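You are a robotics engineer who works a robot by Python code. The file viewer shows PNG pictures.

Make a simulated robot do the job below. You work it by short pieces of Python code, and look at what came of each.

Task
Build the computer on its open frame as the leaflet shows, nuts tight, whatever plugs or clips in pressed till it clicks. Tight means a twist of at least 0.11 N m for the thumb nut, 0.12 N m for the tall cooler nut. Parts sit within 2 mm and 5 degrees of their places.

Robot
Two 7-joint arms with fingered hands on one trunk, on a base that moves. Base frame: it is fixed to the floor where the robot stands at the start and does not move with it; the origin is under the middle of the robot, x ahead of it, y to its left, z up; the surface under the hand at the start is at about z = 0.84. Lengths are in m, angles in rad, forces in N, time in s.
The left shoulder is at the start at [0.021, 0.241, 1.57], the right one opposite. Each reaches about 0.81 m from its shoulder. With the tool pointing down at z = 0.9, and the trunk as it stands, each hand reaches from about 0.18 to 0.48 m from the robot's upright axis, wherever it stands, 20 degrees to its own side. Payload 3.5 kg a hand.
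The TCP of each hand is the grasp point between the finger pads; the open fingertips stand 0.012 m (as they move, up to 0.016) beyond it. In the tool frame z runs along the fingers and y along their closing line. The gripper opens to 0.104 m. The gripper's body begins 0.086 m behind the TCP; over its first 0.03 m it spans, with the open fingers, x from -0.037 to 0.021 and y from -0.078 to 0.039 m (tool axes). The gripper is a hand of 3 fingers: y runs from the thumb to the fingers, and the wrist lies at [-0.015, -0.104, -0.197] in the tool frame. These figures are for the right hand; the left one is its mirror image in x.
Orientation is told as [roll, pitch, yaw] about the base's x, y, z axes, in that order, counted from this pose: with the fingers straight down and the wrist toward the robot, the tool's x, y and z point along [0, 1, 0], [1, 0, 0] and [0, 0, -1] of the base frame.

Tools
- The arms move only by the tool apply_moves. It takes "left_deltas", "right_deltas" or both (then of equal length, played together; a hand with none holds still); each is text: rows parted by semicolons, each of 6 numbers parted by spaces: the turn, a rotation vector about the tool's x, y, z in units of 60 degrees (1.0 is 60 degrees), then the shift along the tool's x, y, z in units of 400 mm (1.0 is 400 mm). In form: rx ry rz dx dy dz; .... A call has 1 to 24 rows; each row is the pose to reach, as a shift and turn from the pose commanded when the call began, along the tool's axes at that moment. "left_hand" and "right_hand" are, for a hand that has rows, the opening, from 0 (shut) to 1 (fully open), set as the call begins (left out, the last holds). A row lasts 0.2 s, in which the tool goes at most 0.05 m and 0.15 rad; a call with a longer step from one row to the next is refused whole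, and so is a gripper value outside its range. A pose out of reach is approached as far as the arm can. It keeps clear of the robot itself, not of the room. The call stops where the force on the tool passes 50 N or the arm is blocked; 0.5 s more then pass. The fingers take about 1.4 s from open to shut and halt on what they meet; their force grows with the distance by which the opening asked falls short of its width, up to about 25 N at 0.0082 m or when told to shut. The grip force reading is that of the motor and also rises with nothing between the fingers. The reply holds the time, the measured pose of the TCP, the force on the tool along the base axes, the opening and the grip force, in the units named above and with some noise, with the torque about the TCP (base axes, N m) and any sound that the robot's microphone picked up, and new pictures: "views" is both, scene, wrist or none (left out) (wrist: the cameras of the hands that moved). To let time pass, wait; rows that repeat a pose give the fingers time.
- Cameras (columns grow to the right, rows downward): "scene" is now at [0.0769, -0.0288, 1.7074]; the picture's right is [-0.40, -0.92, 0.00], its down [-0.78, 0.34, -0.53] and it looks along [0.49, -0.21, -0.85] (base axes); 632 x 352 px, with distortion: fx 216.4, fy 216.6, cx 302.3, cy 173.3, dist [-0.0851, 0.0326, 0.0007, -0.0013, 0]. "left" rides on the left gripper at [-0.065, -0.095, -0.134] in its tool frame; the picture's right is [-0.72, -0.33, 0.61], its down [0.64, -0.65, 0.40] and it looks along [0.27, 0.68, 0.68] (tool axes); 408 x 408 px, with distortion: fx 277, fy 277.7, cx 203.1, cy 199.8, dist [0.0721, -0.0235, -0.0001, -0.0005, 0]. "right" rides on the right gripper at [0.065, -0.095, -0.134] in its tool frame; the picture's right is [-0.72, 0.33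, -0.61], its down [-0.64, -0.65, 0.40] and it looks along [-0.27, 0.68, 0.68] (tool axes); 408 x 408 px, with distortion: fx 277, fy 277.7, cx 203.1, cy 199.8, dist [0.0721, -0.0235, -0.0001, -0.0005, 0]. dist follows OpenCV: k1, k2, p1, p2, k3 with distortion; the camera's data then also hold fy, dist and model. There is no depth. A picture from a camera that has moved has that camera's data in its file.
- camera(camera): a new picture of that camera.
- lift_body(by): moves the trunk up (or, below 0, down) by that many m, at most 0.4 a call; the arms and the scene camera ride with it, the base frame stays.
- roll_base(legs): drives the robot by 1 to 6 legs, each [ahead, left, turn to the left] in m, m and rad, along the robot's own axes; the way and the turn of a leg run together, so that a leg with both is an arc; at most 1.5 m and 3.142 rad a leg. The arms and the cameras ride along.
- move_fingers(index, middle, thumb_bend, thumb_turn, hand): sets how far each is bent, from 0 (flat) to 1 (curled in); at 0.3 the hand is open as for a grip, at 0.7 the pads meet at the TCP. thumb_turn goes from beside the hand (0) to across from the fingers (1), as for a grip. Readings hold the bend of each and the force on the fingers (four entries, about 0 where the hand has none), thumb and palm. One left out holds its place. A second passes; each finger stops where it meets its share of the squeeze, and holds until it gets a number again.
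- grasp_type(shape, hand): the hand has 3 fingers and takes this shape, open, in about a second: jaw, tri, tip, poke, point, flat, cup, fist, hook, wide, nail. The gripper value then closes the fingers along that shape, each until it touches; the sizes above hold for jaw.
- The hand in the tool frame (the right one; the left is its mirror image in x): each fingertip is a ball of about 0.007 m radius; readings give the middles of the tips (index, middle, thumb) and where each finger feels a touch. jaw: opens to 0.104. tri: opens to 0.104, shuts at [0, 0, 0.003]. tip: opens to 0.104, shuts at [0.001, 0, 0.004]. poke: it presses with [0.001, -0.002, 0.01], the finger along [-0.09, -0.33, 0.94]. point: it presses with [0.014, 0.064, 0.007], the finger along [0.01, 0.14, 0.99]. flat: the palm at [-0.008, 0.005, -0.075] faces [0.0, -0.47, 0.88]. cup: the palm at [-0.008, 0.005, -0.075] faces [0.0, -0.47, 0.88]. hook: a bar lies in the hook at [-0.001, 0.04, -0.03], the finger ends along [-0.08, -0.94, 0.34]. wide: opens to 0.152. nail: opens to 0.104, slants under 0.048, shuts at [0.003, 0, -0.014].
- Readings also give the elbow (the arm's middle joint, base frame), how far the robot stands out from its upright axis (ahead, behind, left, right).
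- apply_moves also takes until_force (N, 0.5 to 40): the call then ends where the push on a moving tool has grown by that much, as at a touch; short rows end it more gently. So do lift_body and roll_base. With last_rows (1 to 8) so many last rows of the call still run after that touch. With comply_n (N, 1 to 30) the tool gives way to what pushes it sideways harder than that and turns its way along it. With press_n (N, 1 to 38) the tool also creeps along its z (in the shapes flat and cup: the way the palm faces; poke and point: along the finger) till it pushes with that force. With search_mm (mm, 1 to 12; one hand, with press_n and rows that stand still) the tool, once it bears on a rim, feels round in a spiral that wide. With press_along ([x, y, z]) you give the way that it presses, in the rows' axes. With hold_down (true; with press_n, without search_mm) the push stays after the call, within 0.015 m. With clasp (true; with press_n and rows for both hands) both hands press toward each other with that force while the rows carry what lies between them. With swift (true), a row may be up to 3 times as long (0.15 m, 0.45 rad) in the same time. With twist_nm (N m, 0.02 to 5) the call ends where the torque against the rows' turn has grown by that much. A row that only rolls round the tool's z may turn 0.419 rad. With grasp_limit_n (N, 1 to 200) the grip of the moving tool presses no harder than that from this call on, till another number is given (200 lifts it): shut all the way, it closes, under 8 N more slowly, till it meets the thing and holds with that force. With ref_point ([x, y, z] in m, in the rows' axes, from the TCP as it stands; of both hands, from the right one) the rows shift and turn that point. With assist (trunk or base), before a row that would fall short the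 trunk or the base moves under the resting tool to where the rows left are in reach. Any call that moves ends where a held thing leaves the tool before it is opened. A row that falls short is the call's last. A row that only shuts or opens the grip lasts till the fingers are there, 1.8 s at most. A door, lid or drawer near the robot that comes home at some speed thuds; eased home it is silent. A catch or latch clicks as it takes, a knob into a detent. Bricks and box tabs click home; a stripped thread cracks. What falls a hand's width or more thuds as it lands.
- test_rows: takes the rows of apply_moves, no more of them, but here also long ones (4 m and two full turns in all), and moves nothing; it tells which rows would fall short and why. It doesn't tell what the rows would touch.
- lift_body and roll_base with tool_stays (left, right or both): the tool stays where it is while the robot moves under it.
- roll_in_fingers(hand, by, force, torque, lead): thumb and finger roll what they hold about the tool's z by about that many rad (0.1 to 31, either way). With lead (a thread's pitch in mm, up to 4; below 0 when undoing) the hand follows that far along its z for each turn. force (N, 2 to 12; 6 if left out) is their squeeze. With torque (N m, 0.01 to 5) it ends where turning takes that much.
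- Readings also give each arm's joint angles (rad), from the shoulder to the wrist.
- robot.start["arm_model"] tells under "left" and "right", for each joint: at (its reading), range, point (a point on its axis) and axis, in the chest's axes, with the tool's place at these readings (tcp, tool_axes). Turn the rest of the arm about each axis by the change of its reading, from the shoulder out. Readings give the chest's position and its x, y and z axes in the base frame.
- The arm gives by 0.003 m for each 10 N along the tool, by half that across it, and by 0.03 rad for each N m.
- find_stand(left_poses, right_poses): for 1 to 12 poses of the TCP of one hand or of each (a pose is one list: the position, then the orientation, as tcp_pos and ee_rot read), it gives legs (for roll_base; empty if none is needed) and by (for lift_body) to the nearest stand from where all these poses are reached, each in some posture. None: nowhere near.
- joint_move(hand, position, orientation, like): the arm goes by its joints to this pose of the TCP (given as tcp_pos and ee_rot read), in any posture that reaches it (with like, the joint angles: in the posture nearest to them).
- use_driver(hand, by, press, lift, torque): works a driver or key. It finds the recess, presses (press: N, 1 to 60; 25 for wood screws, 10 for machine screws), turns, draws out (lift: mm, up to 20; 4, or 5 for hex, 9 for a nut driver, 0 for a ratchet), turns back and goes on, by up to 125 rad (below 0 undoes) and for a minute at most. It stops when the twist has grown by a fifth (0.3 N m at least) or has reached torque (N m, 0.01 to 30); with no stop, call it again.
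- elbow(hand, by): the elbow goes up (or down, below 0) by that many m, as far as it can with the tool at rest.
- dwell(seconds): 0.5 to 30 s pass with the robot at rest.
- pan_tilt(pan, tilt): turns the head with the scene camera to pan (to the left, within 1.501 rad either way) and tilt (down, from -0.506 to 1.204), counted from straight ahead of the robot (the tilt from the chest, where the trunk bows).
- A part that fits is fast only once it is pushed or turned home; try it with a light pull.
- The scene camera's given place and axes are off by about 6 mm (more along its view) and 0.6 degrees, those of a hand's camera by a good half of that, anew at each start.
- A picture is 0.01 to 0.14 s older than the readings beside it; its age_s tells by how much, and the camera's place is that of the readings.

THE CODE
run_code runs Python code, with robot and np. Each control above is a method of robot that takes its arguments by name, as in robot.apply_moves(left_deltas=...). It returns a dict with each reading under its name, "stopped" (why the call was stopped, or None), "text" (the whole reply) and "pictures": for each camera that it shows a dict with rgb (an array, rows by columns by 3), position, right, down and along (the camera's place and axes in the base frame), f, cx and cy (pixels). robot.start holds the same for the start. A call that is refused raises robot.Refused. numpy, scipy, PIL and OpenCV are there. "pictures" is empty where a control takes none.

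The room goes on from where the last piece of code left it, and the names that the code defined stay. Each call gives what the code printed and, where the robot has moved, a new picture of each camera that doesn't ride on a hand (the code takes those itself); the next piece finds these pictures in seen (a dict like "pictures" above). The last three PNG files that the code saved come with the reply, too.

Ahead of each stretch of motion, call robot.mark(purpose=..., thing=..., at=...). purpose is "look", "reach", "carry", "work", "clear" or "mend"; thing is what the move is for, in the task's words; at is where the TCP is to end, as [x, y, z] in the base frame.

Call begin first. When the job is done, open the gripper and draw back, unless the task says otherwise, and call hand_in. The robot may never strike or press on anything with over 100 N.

Request:
begin()

```text
The code runs in /workdir/runs/start0.
time: 0.0
left_tcp_pos: [0.3409, -0.0665, 1.149]
left_ee_rot: [0.0, 0.0, 0.0]
left_wrist_force: [-0.4, -0.1, -0.3]
left_ft_torque: [0.0, -0.03, -0.01]
left_gripper_width: 0.1038
left_finger_force: 0.1
left_shape: jaw
left_bend: [0.3, 0.3, 0.3, 0.97]
left_finger forces: [0.1, 0.0, 0.0, 0.0, 0.1, 0.0]
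left_fingertips: [[-0.007, 0.0581, 0.0031], [0.0111, 0.0595, 0.004], [0.0008, -0.0592, 0.0024]]
left_joint angles: [0.281, -0.072, -1.08, 1.698, -0.356, -1.58, 1.044]
left_elbow: [0.1169, 0.1921, 1.2861]
right_tcp_pos: [0.3026, -0.4336, 1.1314]
right_ee_rot: [-0.002, 0.0, 0.002]
right_wrist_force: [0.3, -0.2, 0.5]
right_ft_torque: [-0.02, -0.02, 0.03]
right_gripper_width: 0.1036
right_finger_force: 0.0
right_shape: jaw
right_bend: [0.3, 0.3, 0.3, 0.97]
right_finger forces: [0.0, 0.1, 0.1, 0.1, 0.1, 0.0]
right_fingertips: [[0.0058, 0.0581, 0.0033], [-0.0106, 0.0592, 0.0039], [0.0001, -0.0589, 0.0026]]
right_joint angles: [-0.637, 0.85, 0.241, 1.988, 0.689, -0.754, 0.236]
right_elbow: [-0.0706, -0.4706, 1.4004]
trunk travel left (down, up): [-0.664, 0.09]
robot x, y, heading: [0.0005, 0.0012, 0.0]
stands out: [0.416, 0.24, 0.3, 0.541]
chest position: [0.0001, 0.0009, 1.5708]
chest axes: [[1.0, 0.0, -0.0018], [0.0, 1.0, 0.0], [0.0018, 0.0, 1.0]]
head pan, tilt: [-0.412, 1.011]
at 0 s; pictures: scene
```

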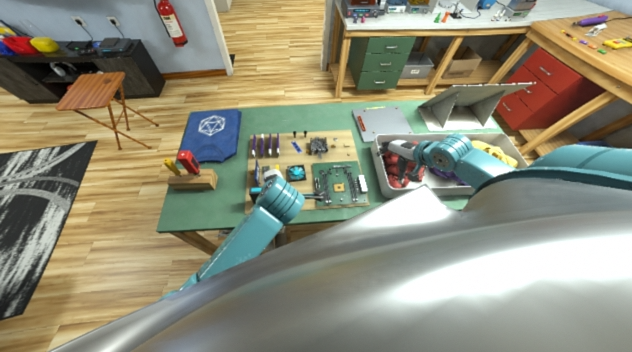

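```python
import numpy as np, cv2
from PIL import Image
print(robot.start.keys())
print(robot.start['arm_model'])
def sv(p,name,scale=1,crop=None):
    im=p['rgb']
    if crop: im=im[crop[1]:crop[3],crop[0]:crop[2]]
    im=cv2.resize(im,None,fx=scale,fy=scale,interpolation=cv2.INTER_CUBIC)
    Image.fromarray(im).save(name)
r=robot.camera(camera='scene'); ps=r['pictures']['scene']
print({k:v for k,v in ps.items() if k!='rgb'})
sv(ps,'s.png',6,(230,110,410,230))
pl=robot.camera(camera='left')['pictures']['left']; pr=robot.camera(camera='right')['pictures']['right']
print({k:v for k,v in pl.items() if k!='rgb'})
sv(pl,'l.png',2.5); sv(pr,'r.png',2.5)
```

```text
dict_keys(['stopped', 'text', 'time', 'left_tcp_pos', 'left_ee_rot', 'left_wrist_force', 'left_ft_torque', 'left_gripper_width', 'left_finger_force', 'left_shape', 'left_bend', 'left_finger forces', 'left_fingertips', 'left_joint angles', 'left_elbow', 'right_tcp_pos', 'right_ee_rot', 'right_wrist_force', 'right_ft_torque', 'right_gripper_width', 'right_finger_force', 'right_shape', 'right_bend', 'right_finger forces', 'right_fingertips', 'right_joint angles', 'right_elbow', 'trunk travel left (down, up)', 'robot x, y, heading', 'stands out', 'chest position', 'chest axes', 'head pan, tilt', 'pictures', 'arm_model'])
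{'left': {'at': [0.28047, -0.07121, -1.08106, 1.69768, -0.35535, -1.57935, 1.04353], 'range': [[-1.15192, 2.96706], [-0.40143, 2.56563], [-2.56563, 2.56563], [0.03491, 2.51327], [-2.86234, 2.86234], [-2.00713, 2.00713], [-3.00197, 3.00197]], 'point': [[0.02, 0.1735, 0.0], [0.02, 0.2405, 0.0], [0.045, 0.2341, -0.0867], [0.1157, 0.1938, -0.2836], [0.1605, 0.1116, -0.2826], [0.2355, -0.052, -0.2239], [0.2686, -0.052, -0.2677]], 'axis': [[0.0, -1.0, 0.0], [0.9609, 0.0, 0.2767], [-0.276, 0.0711, 0.9585], [-0.8573, -0.4692, -0.2121], [-0.3962, 0.8642, -0.3103], [-0.6893, -0.5032, -0.5212], [-0.6031, -0.0001, 0.7976]], 'slides': [False, False, False, False, False, False, False], 'tcp': [0.3402, -0.0671, -0.4209], 'tool_axes': [[-0.0001, 1.0, 0.0], [1.0, 0.0001, 0.0016], [0.0016, 0.0, -1.0]]}, 'right': {'at': [-0.63652, 0.85015, 0.24086, 1.98828, 0.68941, -0.75346, 0.23579], 'range': [[-1.15192, 2.96706], [-0.40143, 2.56563], [-2.56563, 2.56563], [0.03491, 2.51327], [-2.86234, 2.86234], [-2.00713, 2.00713], [-3.00197, 3.00197]], 'point': [[0.02, -0.1735, 0.0], [0.02, -0.2405, 0.0], [-0.0155, -0.3085, -0.048], [-0.0728, -0.4717, -0.1725], [0.0137, -0.4789, -0.2076], [0.1974, -0.4485, -0.2418], [0.2305, -0.4485, -0.2857]], 'axis': [[0.0, -1.0, 0.0], [-0.8042, 0.0, 0.5944], [-0.3922, -0.7514, -0.5306], [0.2419, -0.6408, 0.7286], [0.9703, 0.1608, -0.1807], [0.1875, -0.9719, 0.142], [0.6031, -0.0002, -0.7977]], 'slides': [False, False, False, False, False, False, False], 'tcp': [0.3021, -0.4335, -0.4389], 'tool_axes': [[-0.0013, 1.0, -0.0012], [1.0, 0.0013, 0.0016], [0.0016, -0.0012, -1.0]]}}
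{'position': array([ 0.0769, -0.0288,  1.7074]), 'right': array([-0.4004, -0.9163,  0.    ]), 'down': array([-0.7762,  0.3392, -0.5314]), 'along': array([ 0.487 , -0.2128, -0.8471]), 'f': 216.4, 'cx': 302.3, 'cy': 173.3, 'fy': 216.6, 'dist': array([-0.0851,  0.0326,  0.0007, -0.0013,  0.    ]), 'model': 'radial', 'age_s': 0.034}
{'position': array([ 0.2452, -0.1332,  1.2821]), 'right': array([-0.3244, -0.7196, -0.614 ]), 'down': array([-0.6532,  0.6399, -0.4047]), 'along': array([ 0.6841,  0.2697, -0.6776]), 'f': 277.0, 'cx': 203.1, 'cy': 199.8, 'fy': 277.7, 'dist': array([ 0.0721, -0.0235, -0.0001, -0.0005,  0.    ]), 'model': 'radial', 'age_s': 0.023}
at 0 s; pictures: s.png, l.png, r.png
```

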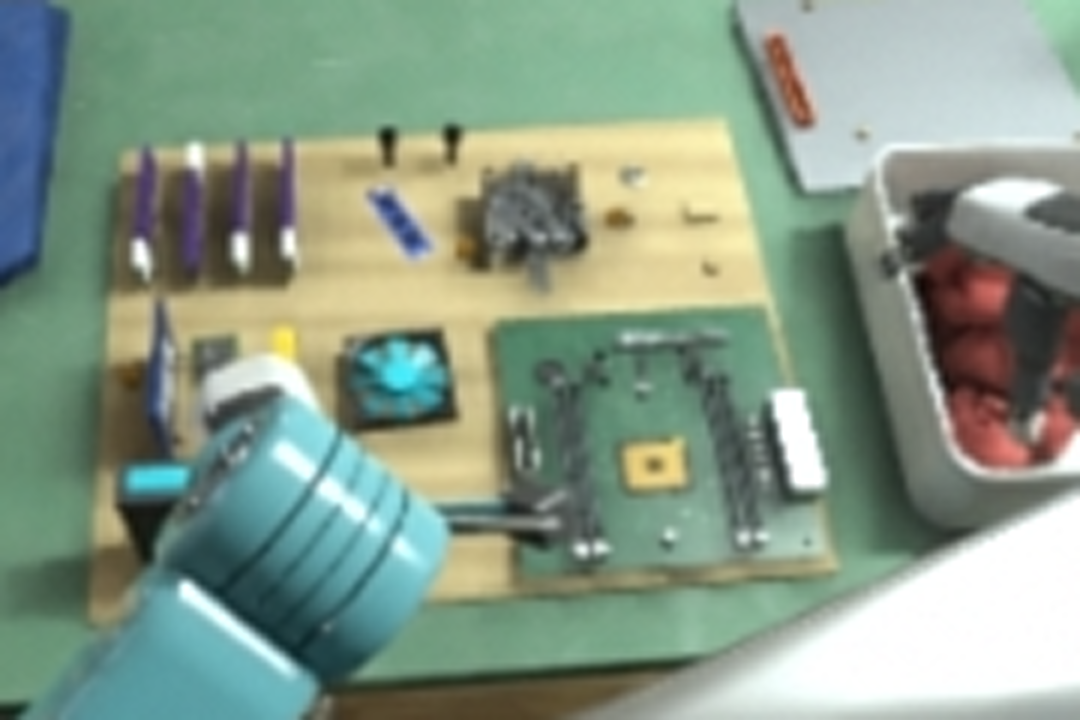

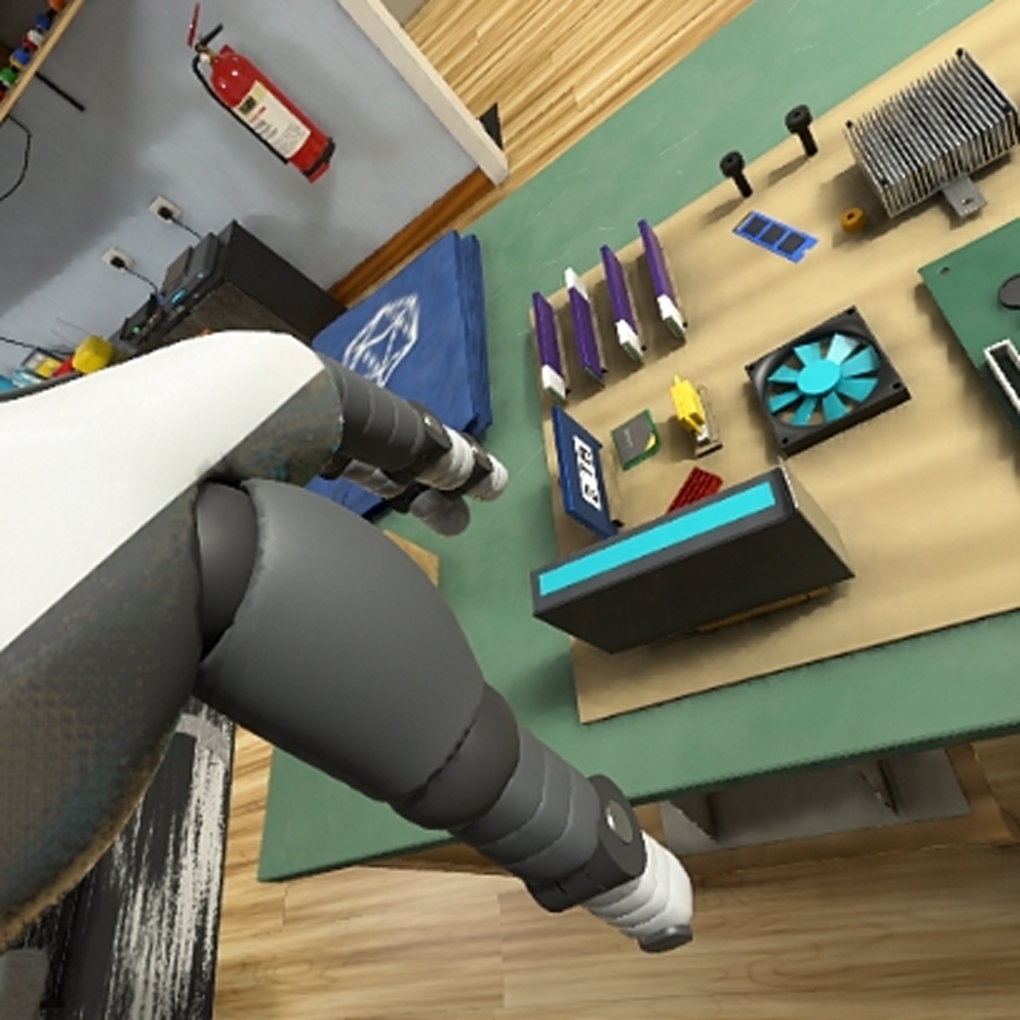

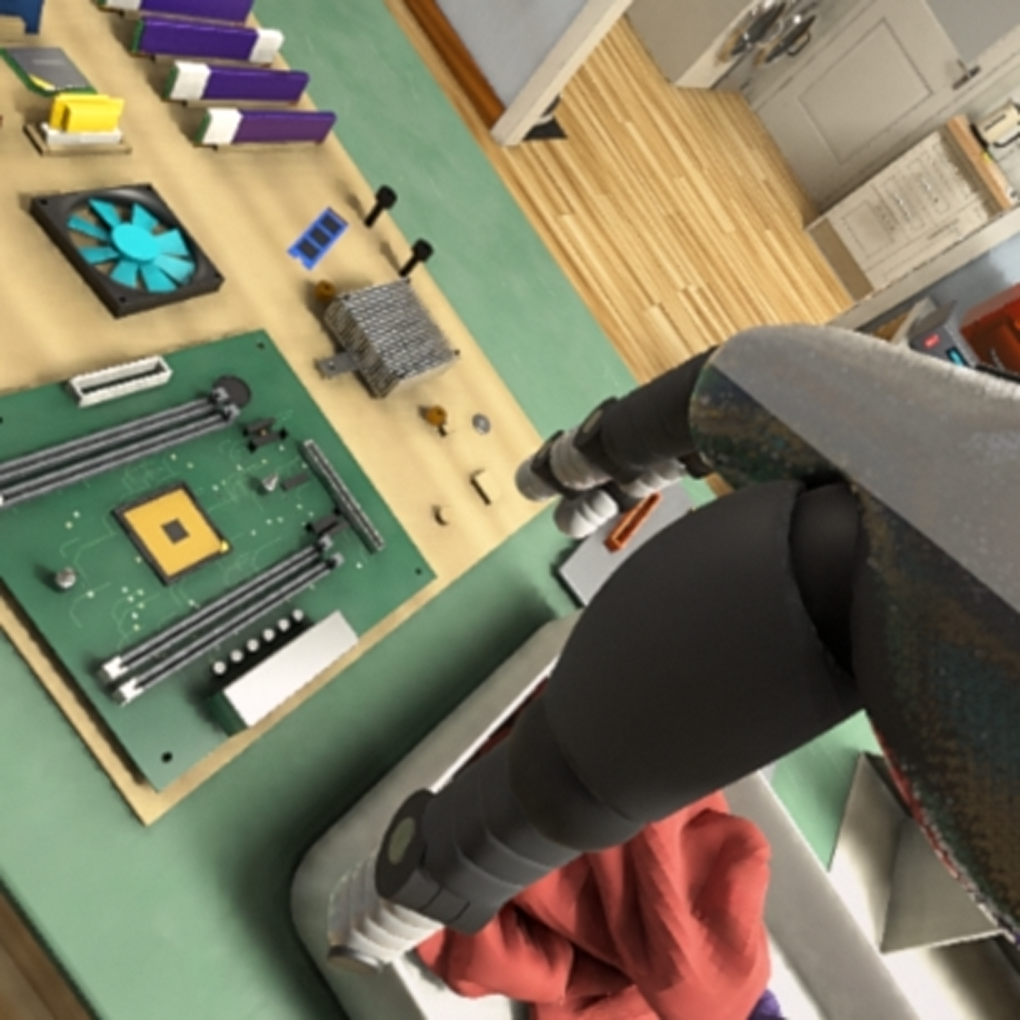

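```python
sv(ps,'s.png',5,(340,60,560,220))
sv(ps,'s2.png',2.5)
print({k:v for k,v in pr.items() if k!='rgb'})
```

```text
{'position': array([ 0.2069, -0.3673,  1.2655]), 'right': array([ 0.3268, -0.7177,  0.6149]), 'down': array([-0.6514, -0.6425, -0.4037]), 'along': array([ 0.6848, -0.2687, -0.6774]), 'f': 277.0, 'cx': 203.1, 'cy': 199.8, 'fy': 277.7, 'dist': array([ 0.0721, -0.0235, -0.0001, -0.0005,  0.    ]), 'model': 'radial', 'age_s': 0.044}
at 0 s; pictures: s.png, s2.png
```

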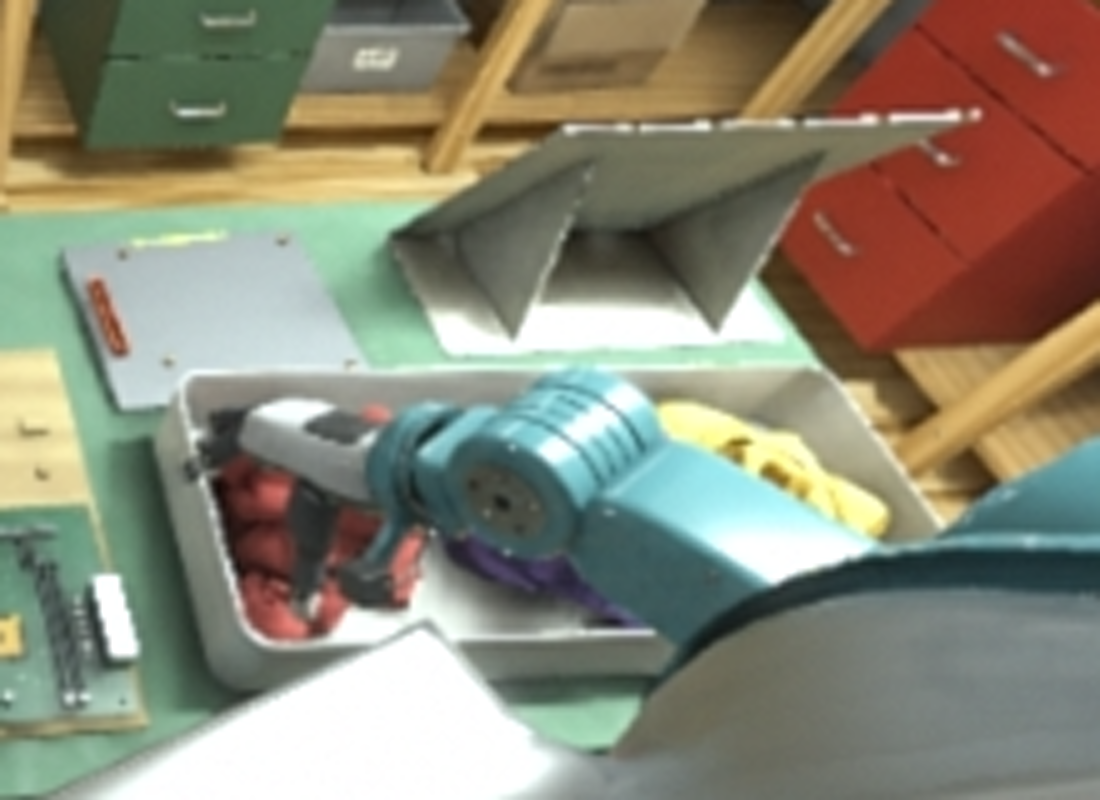

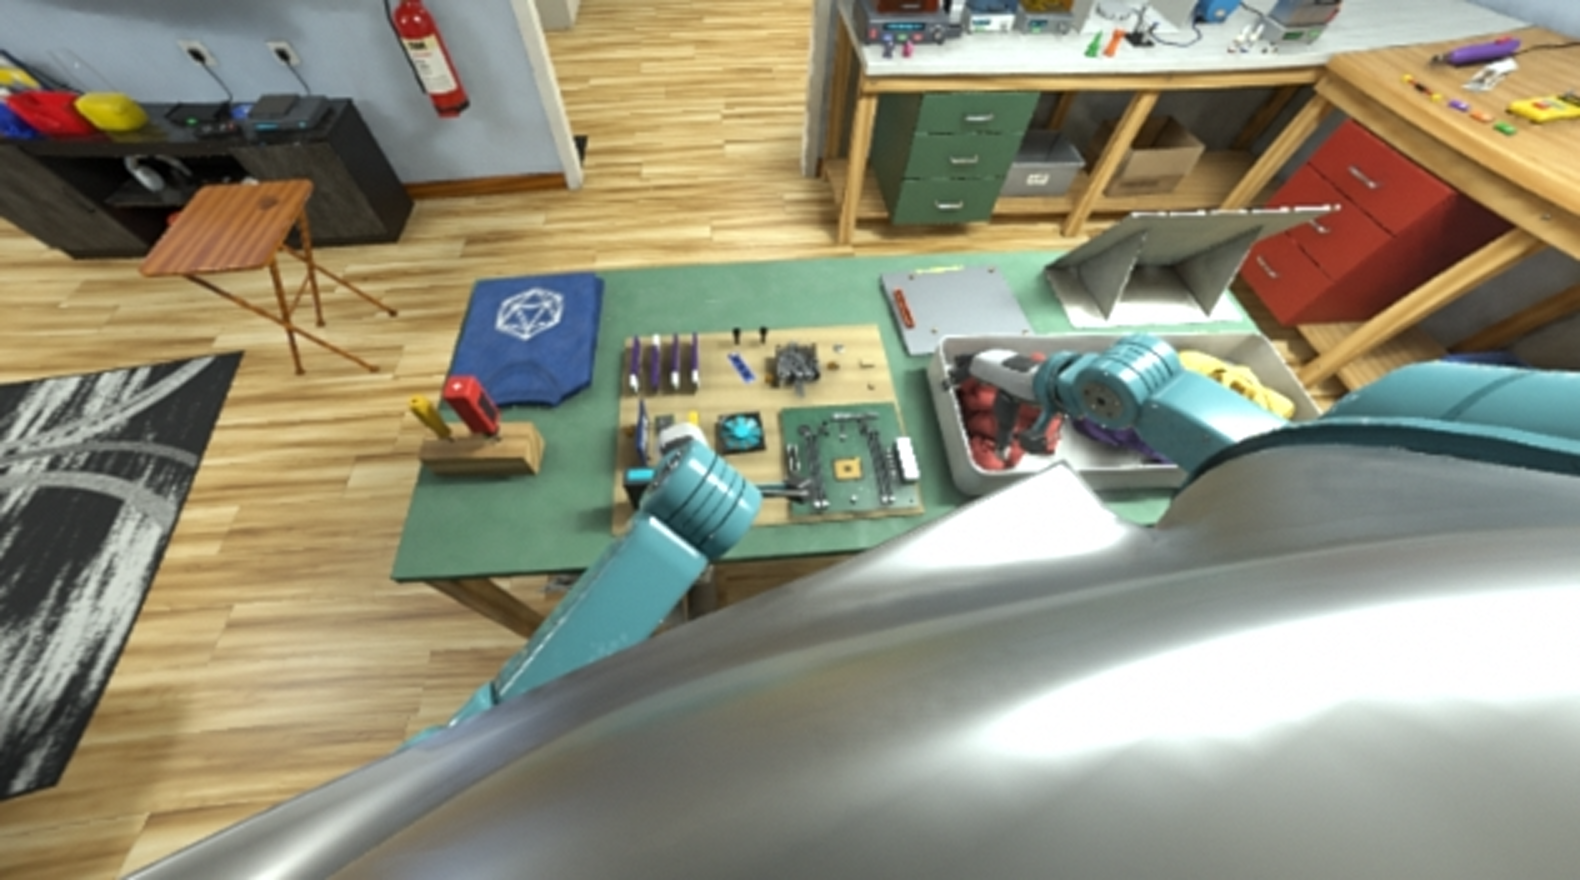

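```python
from scipy.spatial.transform import Rotation as Rot
np.set_printoptions(precision=4,suppress=True,linewidth=160)
def Kof(p): return np.array([[p['f'],0,p['cx']],[0,p.get('fy',p['f']),p['cy']],[0,0,1.]])
def Rof(p):
    M=np.stack([p['right'],p['down'],p['along']],1); u,s,vt=np.linalg.svd(M); return u@vt
def ray(p,uv):
    uv=np.array(uv,float).reshape(-1,1,2)
    n=cv2.undistortPointsIter(uv,Kof(p),np.array(p['dist']),None,None,(3,100,1e-9)).reshape(-1,2)
    d=np.c_[n,np.ones(len(n))]@Rof(p).T
    return d/np.linalg.norm(d,axis=1,keepdims=True)
def hit(p,uv,z):
    d=ray(p,uv); t=(z-p['position'][2])/d[:,2]
    return np.squeeze(p['position']+d*t[:,None])
def proj(p,X):
    X=np.array(X,float).reshape(-1,3); c=(X-p['position'])@Rof(p)
    uv,_=cv2.projectPoints(c,np.zeros(3),np.zeros(3),Kof(p),np.array(p['dist']))
    return np.squeeze(uv)
def tri(obs):
    A=np.zeros((3,3));b=np.zeros(3)
    for p,uv in obs:
        d=ray(p,uv)[0];M=np.eye(3)-np.outer(d,d);A+=M;b+=M@p['position']
    X=np.linalg.solve(A,b)
    return X,[np.round(proj(p,X)-np.array(uv),1) for p,uv in obs]
def q(u,v,s=2.5): return ((u+.5)/s-.5,(v+.5)/s-.5)
for n,uv in dict(tNL=(393,578),tFL=(477,279),tF=(900,255),tFR=(1200,247),tR=(1310,400),tN=(860,550),matNL=(613,530),matNR=(922,513),matFR=(878,325),matFL=(620,336),frFL=(881,272),frFR=(1000,266),frNL=(907,353),leafL=(1046,268),leafN=(1072,324),leafN2=(1240,320)).items():
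    print(n,hit(ps,q(*uv),0.84))
for n,uv in dict(benchleg=(845,245),benchleg2=(1070,235),door=(575,188),door2=(808,176),cab=(398,240),cab2=(75,257),tray1=(298,372),tray2=(376,370),tray3=(394,315),red=(1280,325),leg=(1310,385),rug=(242,352)).items():
    print(n,hit(ps,q(*uv),0.0))
print(tri([(pl,q(820,375)),(pr,q(135,243)),(ps,q(741,432))]))
```

```text
tNL [0.5588 0.4236 0.84  ]
tFL [1.2415 0.1884 0.84  ]
tF [ 0.907  -0.7735  0.84  ]
tFR [ 0.6393 -1.5304  0.84  ]
tR [ 0.1879 -1.3466  0.84  ]
tN [ 0.2955 -0.3141  0.84  ]
matNL [0.4962 0.0564 0.84  ]
matNR [ 0.3101 -0.447   0.84  ]
matFR [ 0.7268 -0.603   0.84  ]
matFL [ 0.9214 -0.0772  0.84  ]
frFL [ 0.8721 -0.6982  0.84  ]
frFR [ 0.7796 -0.9813  0.84  ]
frNL [ 0.6331 -0.6186  0.84  ]
leafL [ 0.7304 -1.0853  0.84  ]
leafN [ 0.5589 -1.0147  0.84  ]
leafN2 [ 0.412  -1.4047  0.84  ]
benchleg [ 1.8777 -1.2849  0.    ]
benchleg2 [ 1.5143 -2.3996  0.    ]
door [ 2.886  -0.1886  0.    ]
door2 [ 2.471  -1.3835  0.    ]
cab [2.8461 0.7384 0.    ]
cab2 [ 3.3624  2.2181 -0.    ]
tray1 [2.1166 1.1892 0.    ]
tray2 [ 1.9854  0.8725 -0.    ]
tray3 [2.2916 0.7831 0.    ]
red [ 0.6399 -2.8869  0.    ]
leg [ 0.3487 -2.6954  0.    ]
rug [2.3445 1.4266 0.    ]
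(array([ 0.5624, -0.2109,  0.8674]), [array([-2.3, -2.5]), array([ 4.1, -0.7]), array([0.2, 2.5])])
at 0 s; pictures: none, as the robot has not moved
```

```python
TH=-0.340
U=np.array([np.cos(TH),np.sin(TH),0]);V=np.array([-np.sin(TH),np.cos(TH),0]);Z=np.array([0,0,1.])
def T(u,v,z): return u*U+v*V+z*Z
def toT(X): X=np.array(X); return np.stack([X@U,X@V,X@Z],-1)
for z in (1.05,1.1,1.15): print(toT(hit(ps,[q(1135,213),q(1338,208)],z)))
def pose(u,v,z,yaw=0,pitch=0): return list(T(u,v,z))+[0,pitch,TH+yaw]
def fs(**k):
    try:
        r=robot.find_stand(**k); print(r['text'])
    except Exception as e: print('ERR',e)
fs(right_poses=[pose(0.93,-0.5,0.88)])
fs(right_poses=[pose(0.93,-0.5,0.88),pose(0.55,-0.2,0.86)])
fs(right_poses=[pose(0.93,-0.5,0.88,np.pi),pose(0.55,-0.2,0.86,np.pi)])
fs(left_poses=[pose(0.8,0.1,0.88)])
fs(right_poses=[pose(0.8,-0.2,0.88)])
fs(right_poses=[pose(0.7,-0.2,0.88)])
fs(right_poses=[pose(0.6,-0.2,0.88)])
```

```text
[[ 0.9734 -0.8483  1.05  ]
 [ 0.9676 -1.2981  1.05  ]]
[[ 0.9056 -0.7839  1.1   ]
 [ 0.9002 -1.1995  1.1   ]]
[[ 0.8378 -0.7195  1.15  ]
 [ 0.8329 -1.1008  1.15  ]]
legs: [[0.15, -0.3, 0.0]]
by: -0.4
legs: [[0.075, -0.3, 0.0], [0.0, 0.0, 0.262]]
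by: -0.4
legs: [[0.075, -0.525, 0.0], [0.0, 0.0, 1.047]]
by: -0.4
legs: [[0.075, -0.075, 0.0], [0.0, 0.0, -0.524]]
by: -0.5
legs: [[0.075, -0.075, 0.0]]
by: -0.4
legs: []
by: -0.4
legs: []
by: -0.3
at 0 s; pictures: scene
```

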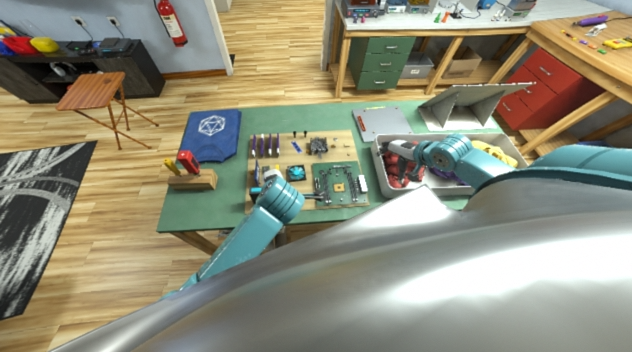

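```python
robot.mark(purpose='look',thing='the way round the table to the leaflet',at=[0.3026,-0.4336,1.1314])
r=robot.pan_tilt(pan=-1.45,tilt=0.65)
p2=r['pictures']['scene']; sv(p2,'s.png',2.5)
print({k:v for k,v in p2.items() if k!='rgb'})
```

```text
{'position': array([ 0.0218, -0.0908,  1.7374]), 'right': array([-0.9928, -0.1198,  0.    ]), 'down': array([-0.0724,  0.5997, -0.7969]), 'along': array([ 0.0955, -0.7912, -0.6041]), 'f': 216.4, 'cx': 302.3, 'cy': 173.3, 'fy': 216.6, 'dist': array([-0.0851,  0.0326,  0.0007, -0.0013,  0.    ]), 'model': 'radial', 'age_s': 0.022}
at 2 s; pictures: scene, s.png
```

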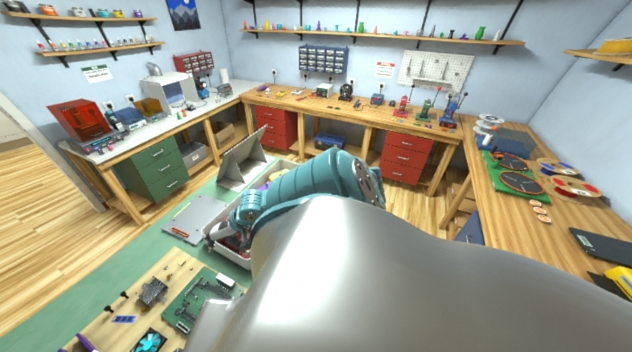

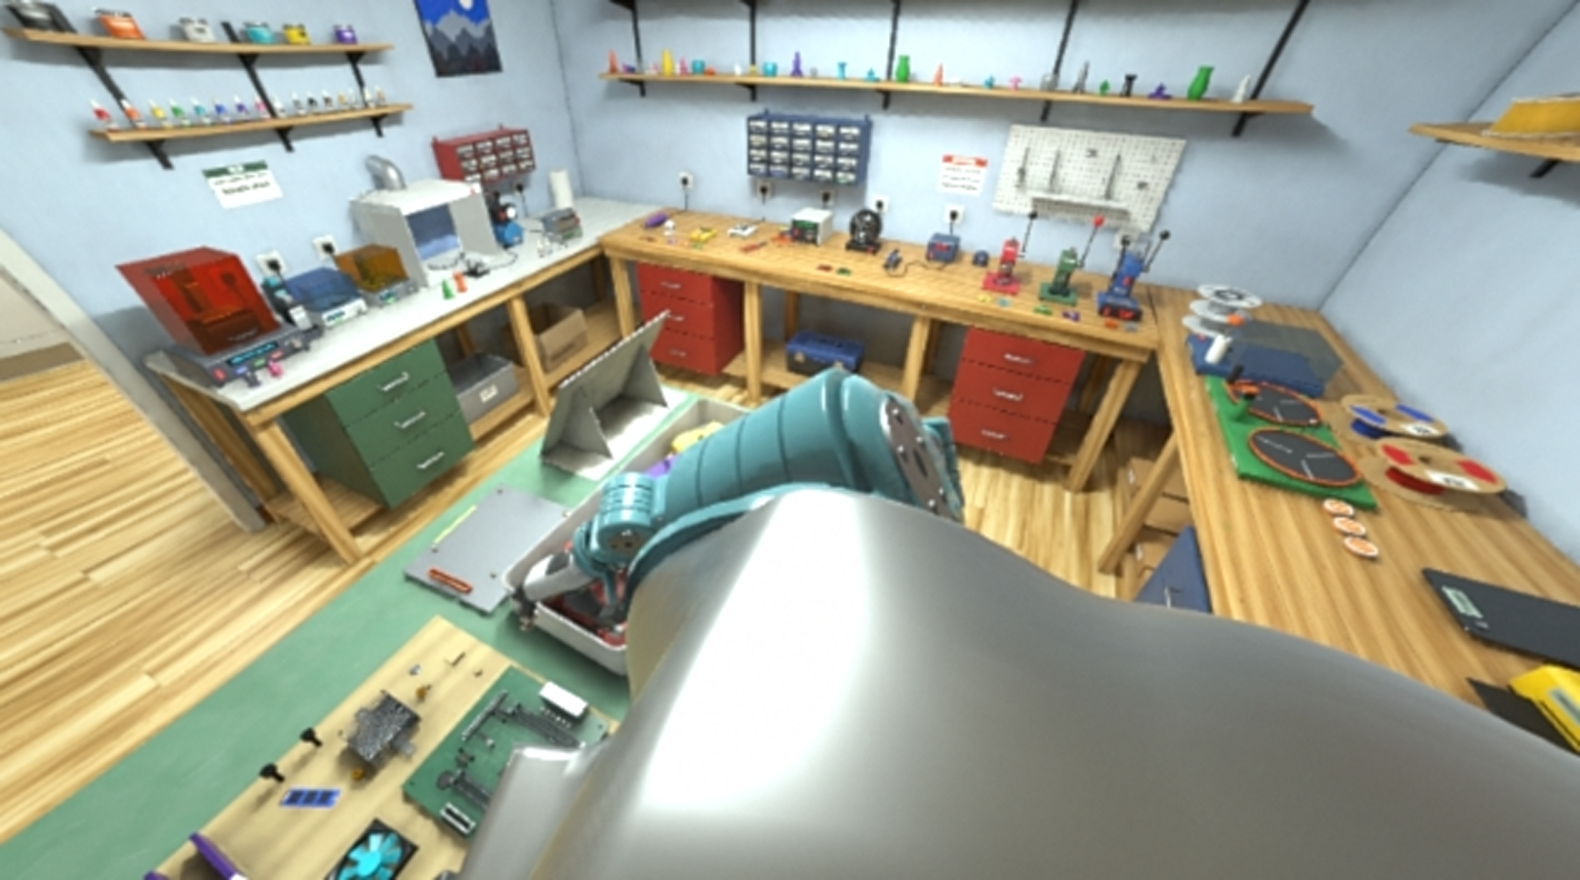

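```python
for n,uv in dict(leg1=(355,560),leg2=(545,415),leg3=(757,408),leg5=(1072,490),leg6=(1108,572),red=(1040,462)).items():
    print(n,toT(hit(p2,q(*uv),0.0)))
for z in (0.9,):
  for n,uv in dict(b0=(243,408),b1=(602,238),b2=(1158,350),b3=(1213,612)).items():
    print(n,toT(hit(p2,q(*uv),z)))
for n,uv in dict(tFR=(665,385),tF=(0,835),frFL=(405,575),frFR=(500,487),frNL=(487,613),leafL=(541,461),leafN=(597,477),leafN2=(690,397),matFR=(440,617)).items():
    print(n,toT(hit(p2,q(*uv),0.84)))
print(toT(tri([(ps,q(881,272)),(p2,q(405,575))])[0]))
for z in (0.92,0.96,1.0): print(toT(hit(ps,[q(940,338),q(1258,333),q(965,480)],z)))
```

```text
leg1 [ 2.1888 -0.6029 -0.    ]
leg2 [ 2.2166 -1.7616  0.    ]
leg3 [ 1.1745 -2.352   0.    ]
leg5 [-0.4864 -2.4077 -0.    ]
leg6 [-0.6364 -1.9357  0.    ]
red [-0.3293 -2.5628  0.    ]
b0 [ 1.9265 -0.5226  0.9   ]
b1 [ 1.9726 -2.1939  0.9   ]
b2 [-0.4751 -2.1018  0.9   ]
b3 [-0.4611 -0.9563  0.9   ]
tFR [ 0.9455 -1.2392  0.84  ]
tF [1.1093 0.1537 0.84  ]
frFL [ 1.0194 -0.3746  0.84  ]
frFR [ 1.0479 -0.6642  0.84  ]
frNL [ 0.7905 -0.3902  0.84  ]
leafL [ 1.0279 -0.7858  0.84  ]
leafN [ 0.8549 -0.8028  0.84  ]
leafN2 [ 0.8388 -1.2156  0.84  ]
matFR [ 0.866  -0.3402  0.84  ]
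[ 1.0984 -0.3916  0.7842]
[[ 0.7707 -0.4124  0.92  ]
 [ 0.7475 -1.0954  0.92  ]
 [ 0.4607 -0.3745  0.92  ]]
[[ 0.7357 -0.3915  0.96  ]
 [ 0.7137 -1.0398  0.96  ]
 [ 0.4415 -0.3555  0.96  ]]
[[ 0.7007 -0.3707  1.    ]
 [ 0.6799 -0.9843  1.    ]
 [ 0.4222 -0.3366  1.    ]]
at 2 s; pictures: none, as the robot has not moved
```

```python
def fs(**k):
    try:
        r=robot.find_stand(**k)
        legs=r.get('legs'); 
        if legs is None: print(r['text']); return
        x=y=h=0
        for a,l,t in legs:
            x+=a*np.cos(h)-l*np.sin(h); y+=a*np.sin(h)+l*np.cos(h); h+=t
        print(legs,r.get('by'),'stand T',toT([x,y,0])[:2],'head rel',round(h-TH,2))
    except Exception as e: print('ERR',e)
for u in (0.85,0.95,1.05,1.2,1.4): 
    print(u,end=' ');fs(right_poses=[pose(u,-0.5,0.88)])
for u in (0.85,0.95,1.05,1.2,1.4): 
    print(u,end=' ');fs(right_poses=[pose(u,-0.5,0.88),pose(u,-0.5,1.0)],left_poses=[pose(u,-0.3,0.88)])
```

```text
0.85 [[0.15, -0.225, 0.0]] -0.3 stand T [ 0.2164 -0.1621] head rel 0.34
0.95 [[0.15, -0.3, 0.0]] -0.4 stand T [ 0.2415 -0.2328] head rel 0.34
1.05 [[0.15, -0.375, 0.0], [0.0, 0.0, 0.262]] -0.4 stand T [ 0.2665 -0.3035] head rel 0.6
1.2 [[1.05, -0.675, 0.0]] -0.1 stand T [ 1.215  -0.2862] head rel 0.34
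1.4 [[1.125, -0.45, 0.0]] -0.1 stand T [ 1.2107 -0.0491] head rel 0.34
0.85 [[0.15, -0.375, 0.0], [0.0, 0.0, -0.524]] -0.4 stand T [ 0.2665 -0.3035] head rel -0.18
0.95 [[1.05, -0.675, 0.0], [0.0, 0.0, -0.262]] -0.4 stand T [ 1.215  -0.2862] head rel 0.08
1.05 [[1.05, -0.6, 0.0]] -0.3 stand T [ 1.19   -0.2155] head rel 0.34
1.2 [[1.125, -0.6, 0.0]] -0.2 stand T [ 1.2607 -0.1905] head rel 0.34
1.4 [[1.2, -0.525, 0.0], [0.0, 0.0, 0.524]] -0.4 stand T [ 1.3064 -0.0948] head rel 0.86
at 2 s; pictures: scene
```

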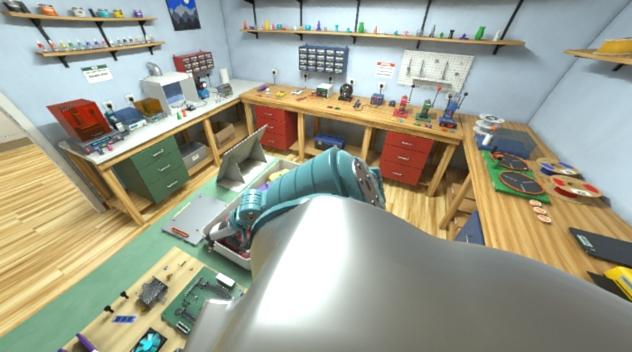

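```python
S={'r':r}
def upd(r):
    if 'left_tcp_pos' in r: S['r']=r
    return r
def base(): return np.array(S['r']['robot x, y, heading'])
def baseT():
    b=base(); return np.r_[toT([b[0],b[1],0])[:2],b[2]-TH]
def leg_between(a,b):
    th=(b[2]-a[2]+np.pi)%(2*np.pi)-np.pi
    c,s=np.cos(a[2]),np.sin(a[2]); d=np.array([[c,s],[-s,c]])@(np.array(b[:2])-np.array(a[:2]))
    if abs(th)>1e-6:
        M=np.array([[np.sin(th),-(1-np.cos(th))],[1-np.cos(th),np.sin(th)]])/th; d=np.linalg.solve(M,d)
    return [float(d[0]),float(d[1]),float(th)]
def drive(*wps,**k):
    a=baseT(); legs=[]
    for w in wps: legs.append(leg_between(a,w)); a=w
    r=upd(robot.roll_base(legs=legs,**k)); print('legs',np.round(legs,3).tolist(),'stopped',r['stopped'],'baseT',baseT()); return r
robot.mark(purpose='look',thing='leaflet',at=list(T(0.8,-1.38,1.13)))
r=drive((-0.08,-1.2,0),(0.42,-1.72,np.pi/2))
print(r['text'])
p3=r['pictures']['scene']
r=upd(robot.pan_tilt(pan=-0.45,tilt=0.8)); p3=r['pictures']['scene']; sv(p3,'s.png',2.5)
```

```text
legs [[-0.284, -1.176, -0.34], [-0.016, -0.801, 1.571]] stopped None baseT [ 0.3913 -1.7563  1.56  ]
time: 12.6
left_tcp_pos: [-0.0388, -1.4873, 1.1491]
left_ee_rot: [-0.001, 0.001, 1.22]
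left_wrist_force: [-0.7, 0.8, -0.1]
left_ft_torque: [0.04, 0.02, -0.01]
left_gripper_width: 0.1038
left_finger_force: 0.1
left_shape: jaw
left_bend: [0.3, 0.3, 0.3, 0.97]
left_finger forces: [0.0, 0.0, 0.1, 0.0, 0.0, 0.1]
left_fingertips: [[-0.007, 0.0581, 0.0031], [0.0111, 0.0595, 0.004], [0.0008, -0.0592, 0.0024]]
left_joint angles: [0.358, -0.035, -1.159, 1.698, -0.278, -1.609, 1.131]
left_elbow: [-0.3638, -1.587, 1.2918]
right_tcp_pos: [0.2927, -1.6488, 1.1308]
right_ee_rot: [-0.001, 0.001, 1.222]
right_wrist_force: [-0.3, 0.2, -0.5]
right_ft_torque: [0.0, -0.03, 0.02]
right_gripper_width: 0.1036
right_finger_force: 0.1
right_shape: jaw
right_bend: [0.3, 0.3, 0.3, 0.97]
right_finger forces: [0.0, 0.0, 0.0, 0.0, 0.0, 0.0]
right_fingertips: [[0.0058, 0.0581, 0.0033], [-0.0106, 0.0592, 0.0039], [0.0001, -0.0589, 0.0026]]
right_joint angles: [-0.637, 0.85, 0.241, 1.988, 0.689, -0.754, 0.236]
right_elbow: [0.1971, -2.0142, 1.3974]
trunk travel left (down, up): [-0.664, 0.09]
robot x, y, heading: [-0.2168, -1.7863, 1.22]
stands out: [0.416, 0.24, 0.302, 0.54]
chest position: [-0.2199, -1.784, 1.5707]
chest axes: [[0.3437, 0.9391, -0.0017], [-0.9391, 0.3437, -0.0008], [-0.0002, 0.0019, 1.0]]
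head pan, tilt: [-1.45, 0.649]
cut short: leg 2
at 14 s; pictures: scene, s.png
```

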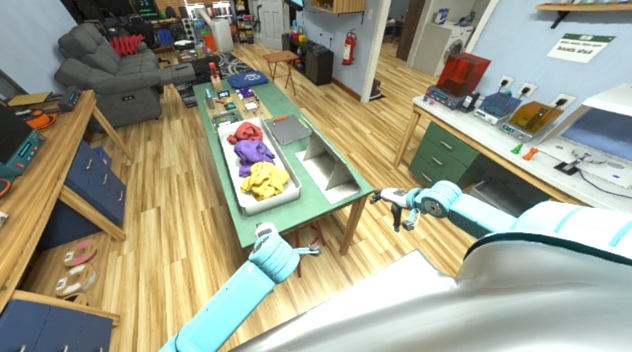

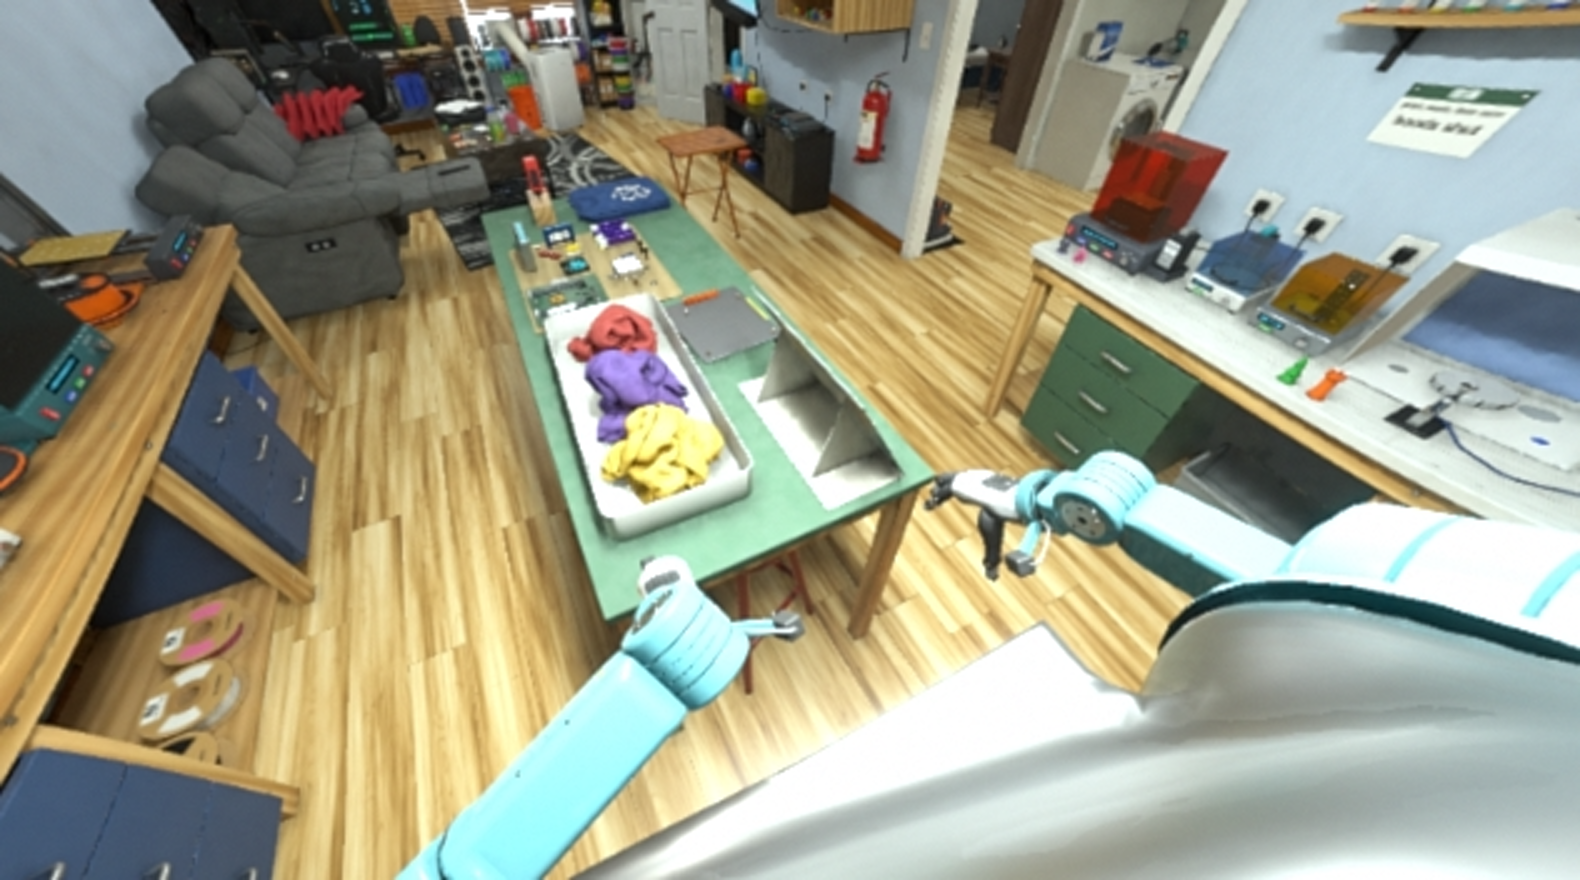

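```python
for n,uv in dict(tNR=(605,615),tFR=(932,478),tNL=(483,214),leafR=(903,475),leafRN=(827,507)).items():
    print(n,toT(hit(p3,q(*uv),0.84)))
for n,uv in dict(leg=(857,637),stool=(750,692),stool2=(810,612),benchleg=(992,418),green=(1020,430)).items():
    print(n,toT(hit(p3,q(*uv),0.0)))
robot.mark(purpose='look',thing='leaflet',at=list(T(1.25,-0.95,1.13)))
r=drive((1.08,-1.74,np.pi/2),(1.58,-1.2,np.pi),(1.56,-1.0,np.pi))
print(r['text'][-300:])
r=upd(robot.pan_tilt(pan=0.0,tilt=0.85)); p4=r['pictures']['scene']; sv(p4,'s.png',2.5)
pl=robot.camera(camera='left')['pictures']['left']; pr=robot.camera(camera='right')['pictures']['right']
sv(pl,'l.png',2); sv(pr,'r.png',2)
```

```text
tNR [ 0.3786 -1.1754  0.84  ]
tFR [ 1.0854 -1.1843  0.84  ]
tNL [0.3816 0.665  0.84  ]
leafR [ 1.0346 -1.1494  0.84  ]
leafRN [ 0.8449 -1.148   0.84  ]
leg [ 1.054  -1.1513  0.    ]
stool [ 0.6628 -1.1507  0.    ]
stool2 [ 0.9602 -1.0047  0.    ]
benchleg [ 2.1986 -0.5676  0.    ]
green [ 2.2604 -0.6855  0.    ]
legs [[0.02, -0.688, 0.011], [0.031, -0.817, 1.571], [0.02, -0.2, 0.0]] stopped None baseT [ 1.5721 -0.9887  3.132 ]
eft (down, up): [-0.664, 0.09]
robot x, y, heading: [1.1524, -1.4564, 2.792]
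stands out: [0.416, 0.24, 0.299, 0.543]
chest position: [1.1523, -1.4563, 1.5707]
chest axes: [[-0.9394, 0.3429, -0.0018], [-0.3429, -0.9394, 0.0011], [-0.0013, 0.0017, 1.0]]
head pan, tilt: [-0.452, 0.801]
cut short: leg 2
at 25 s; pictures: scene, s.png, l.png, r.png
```

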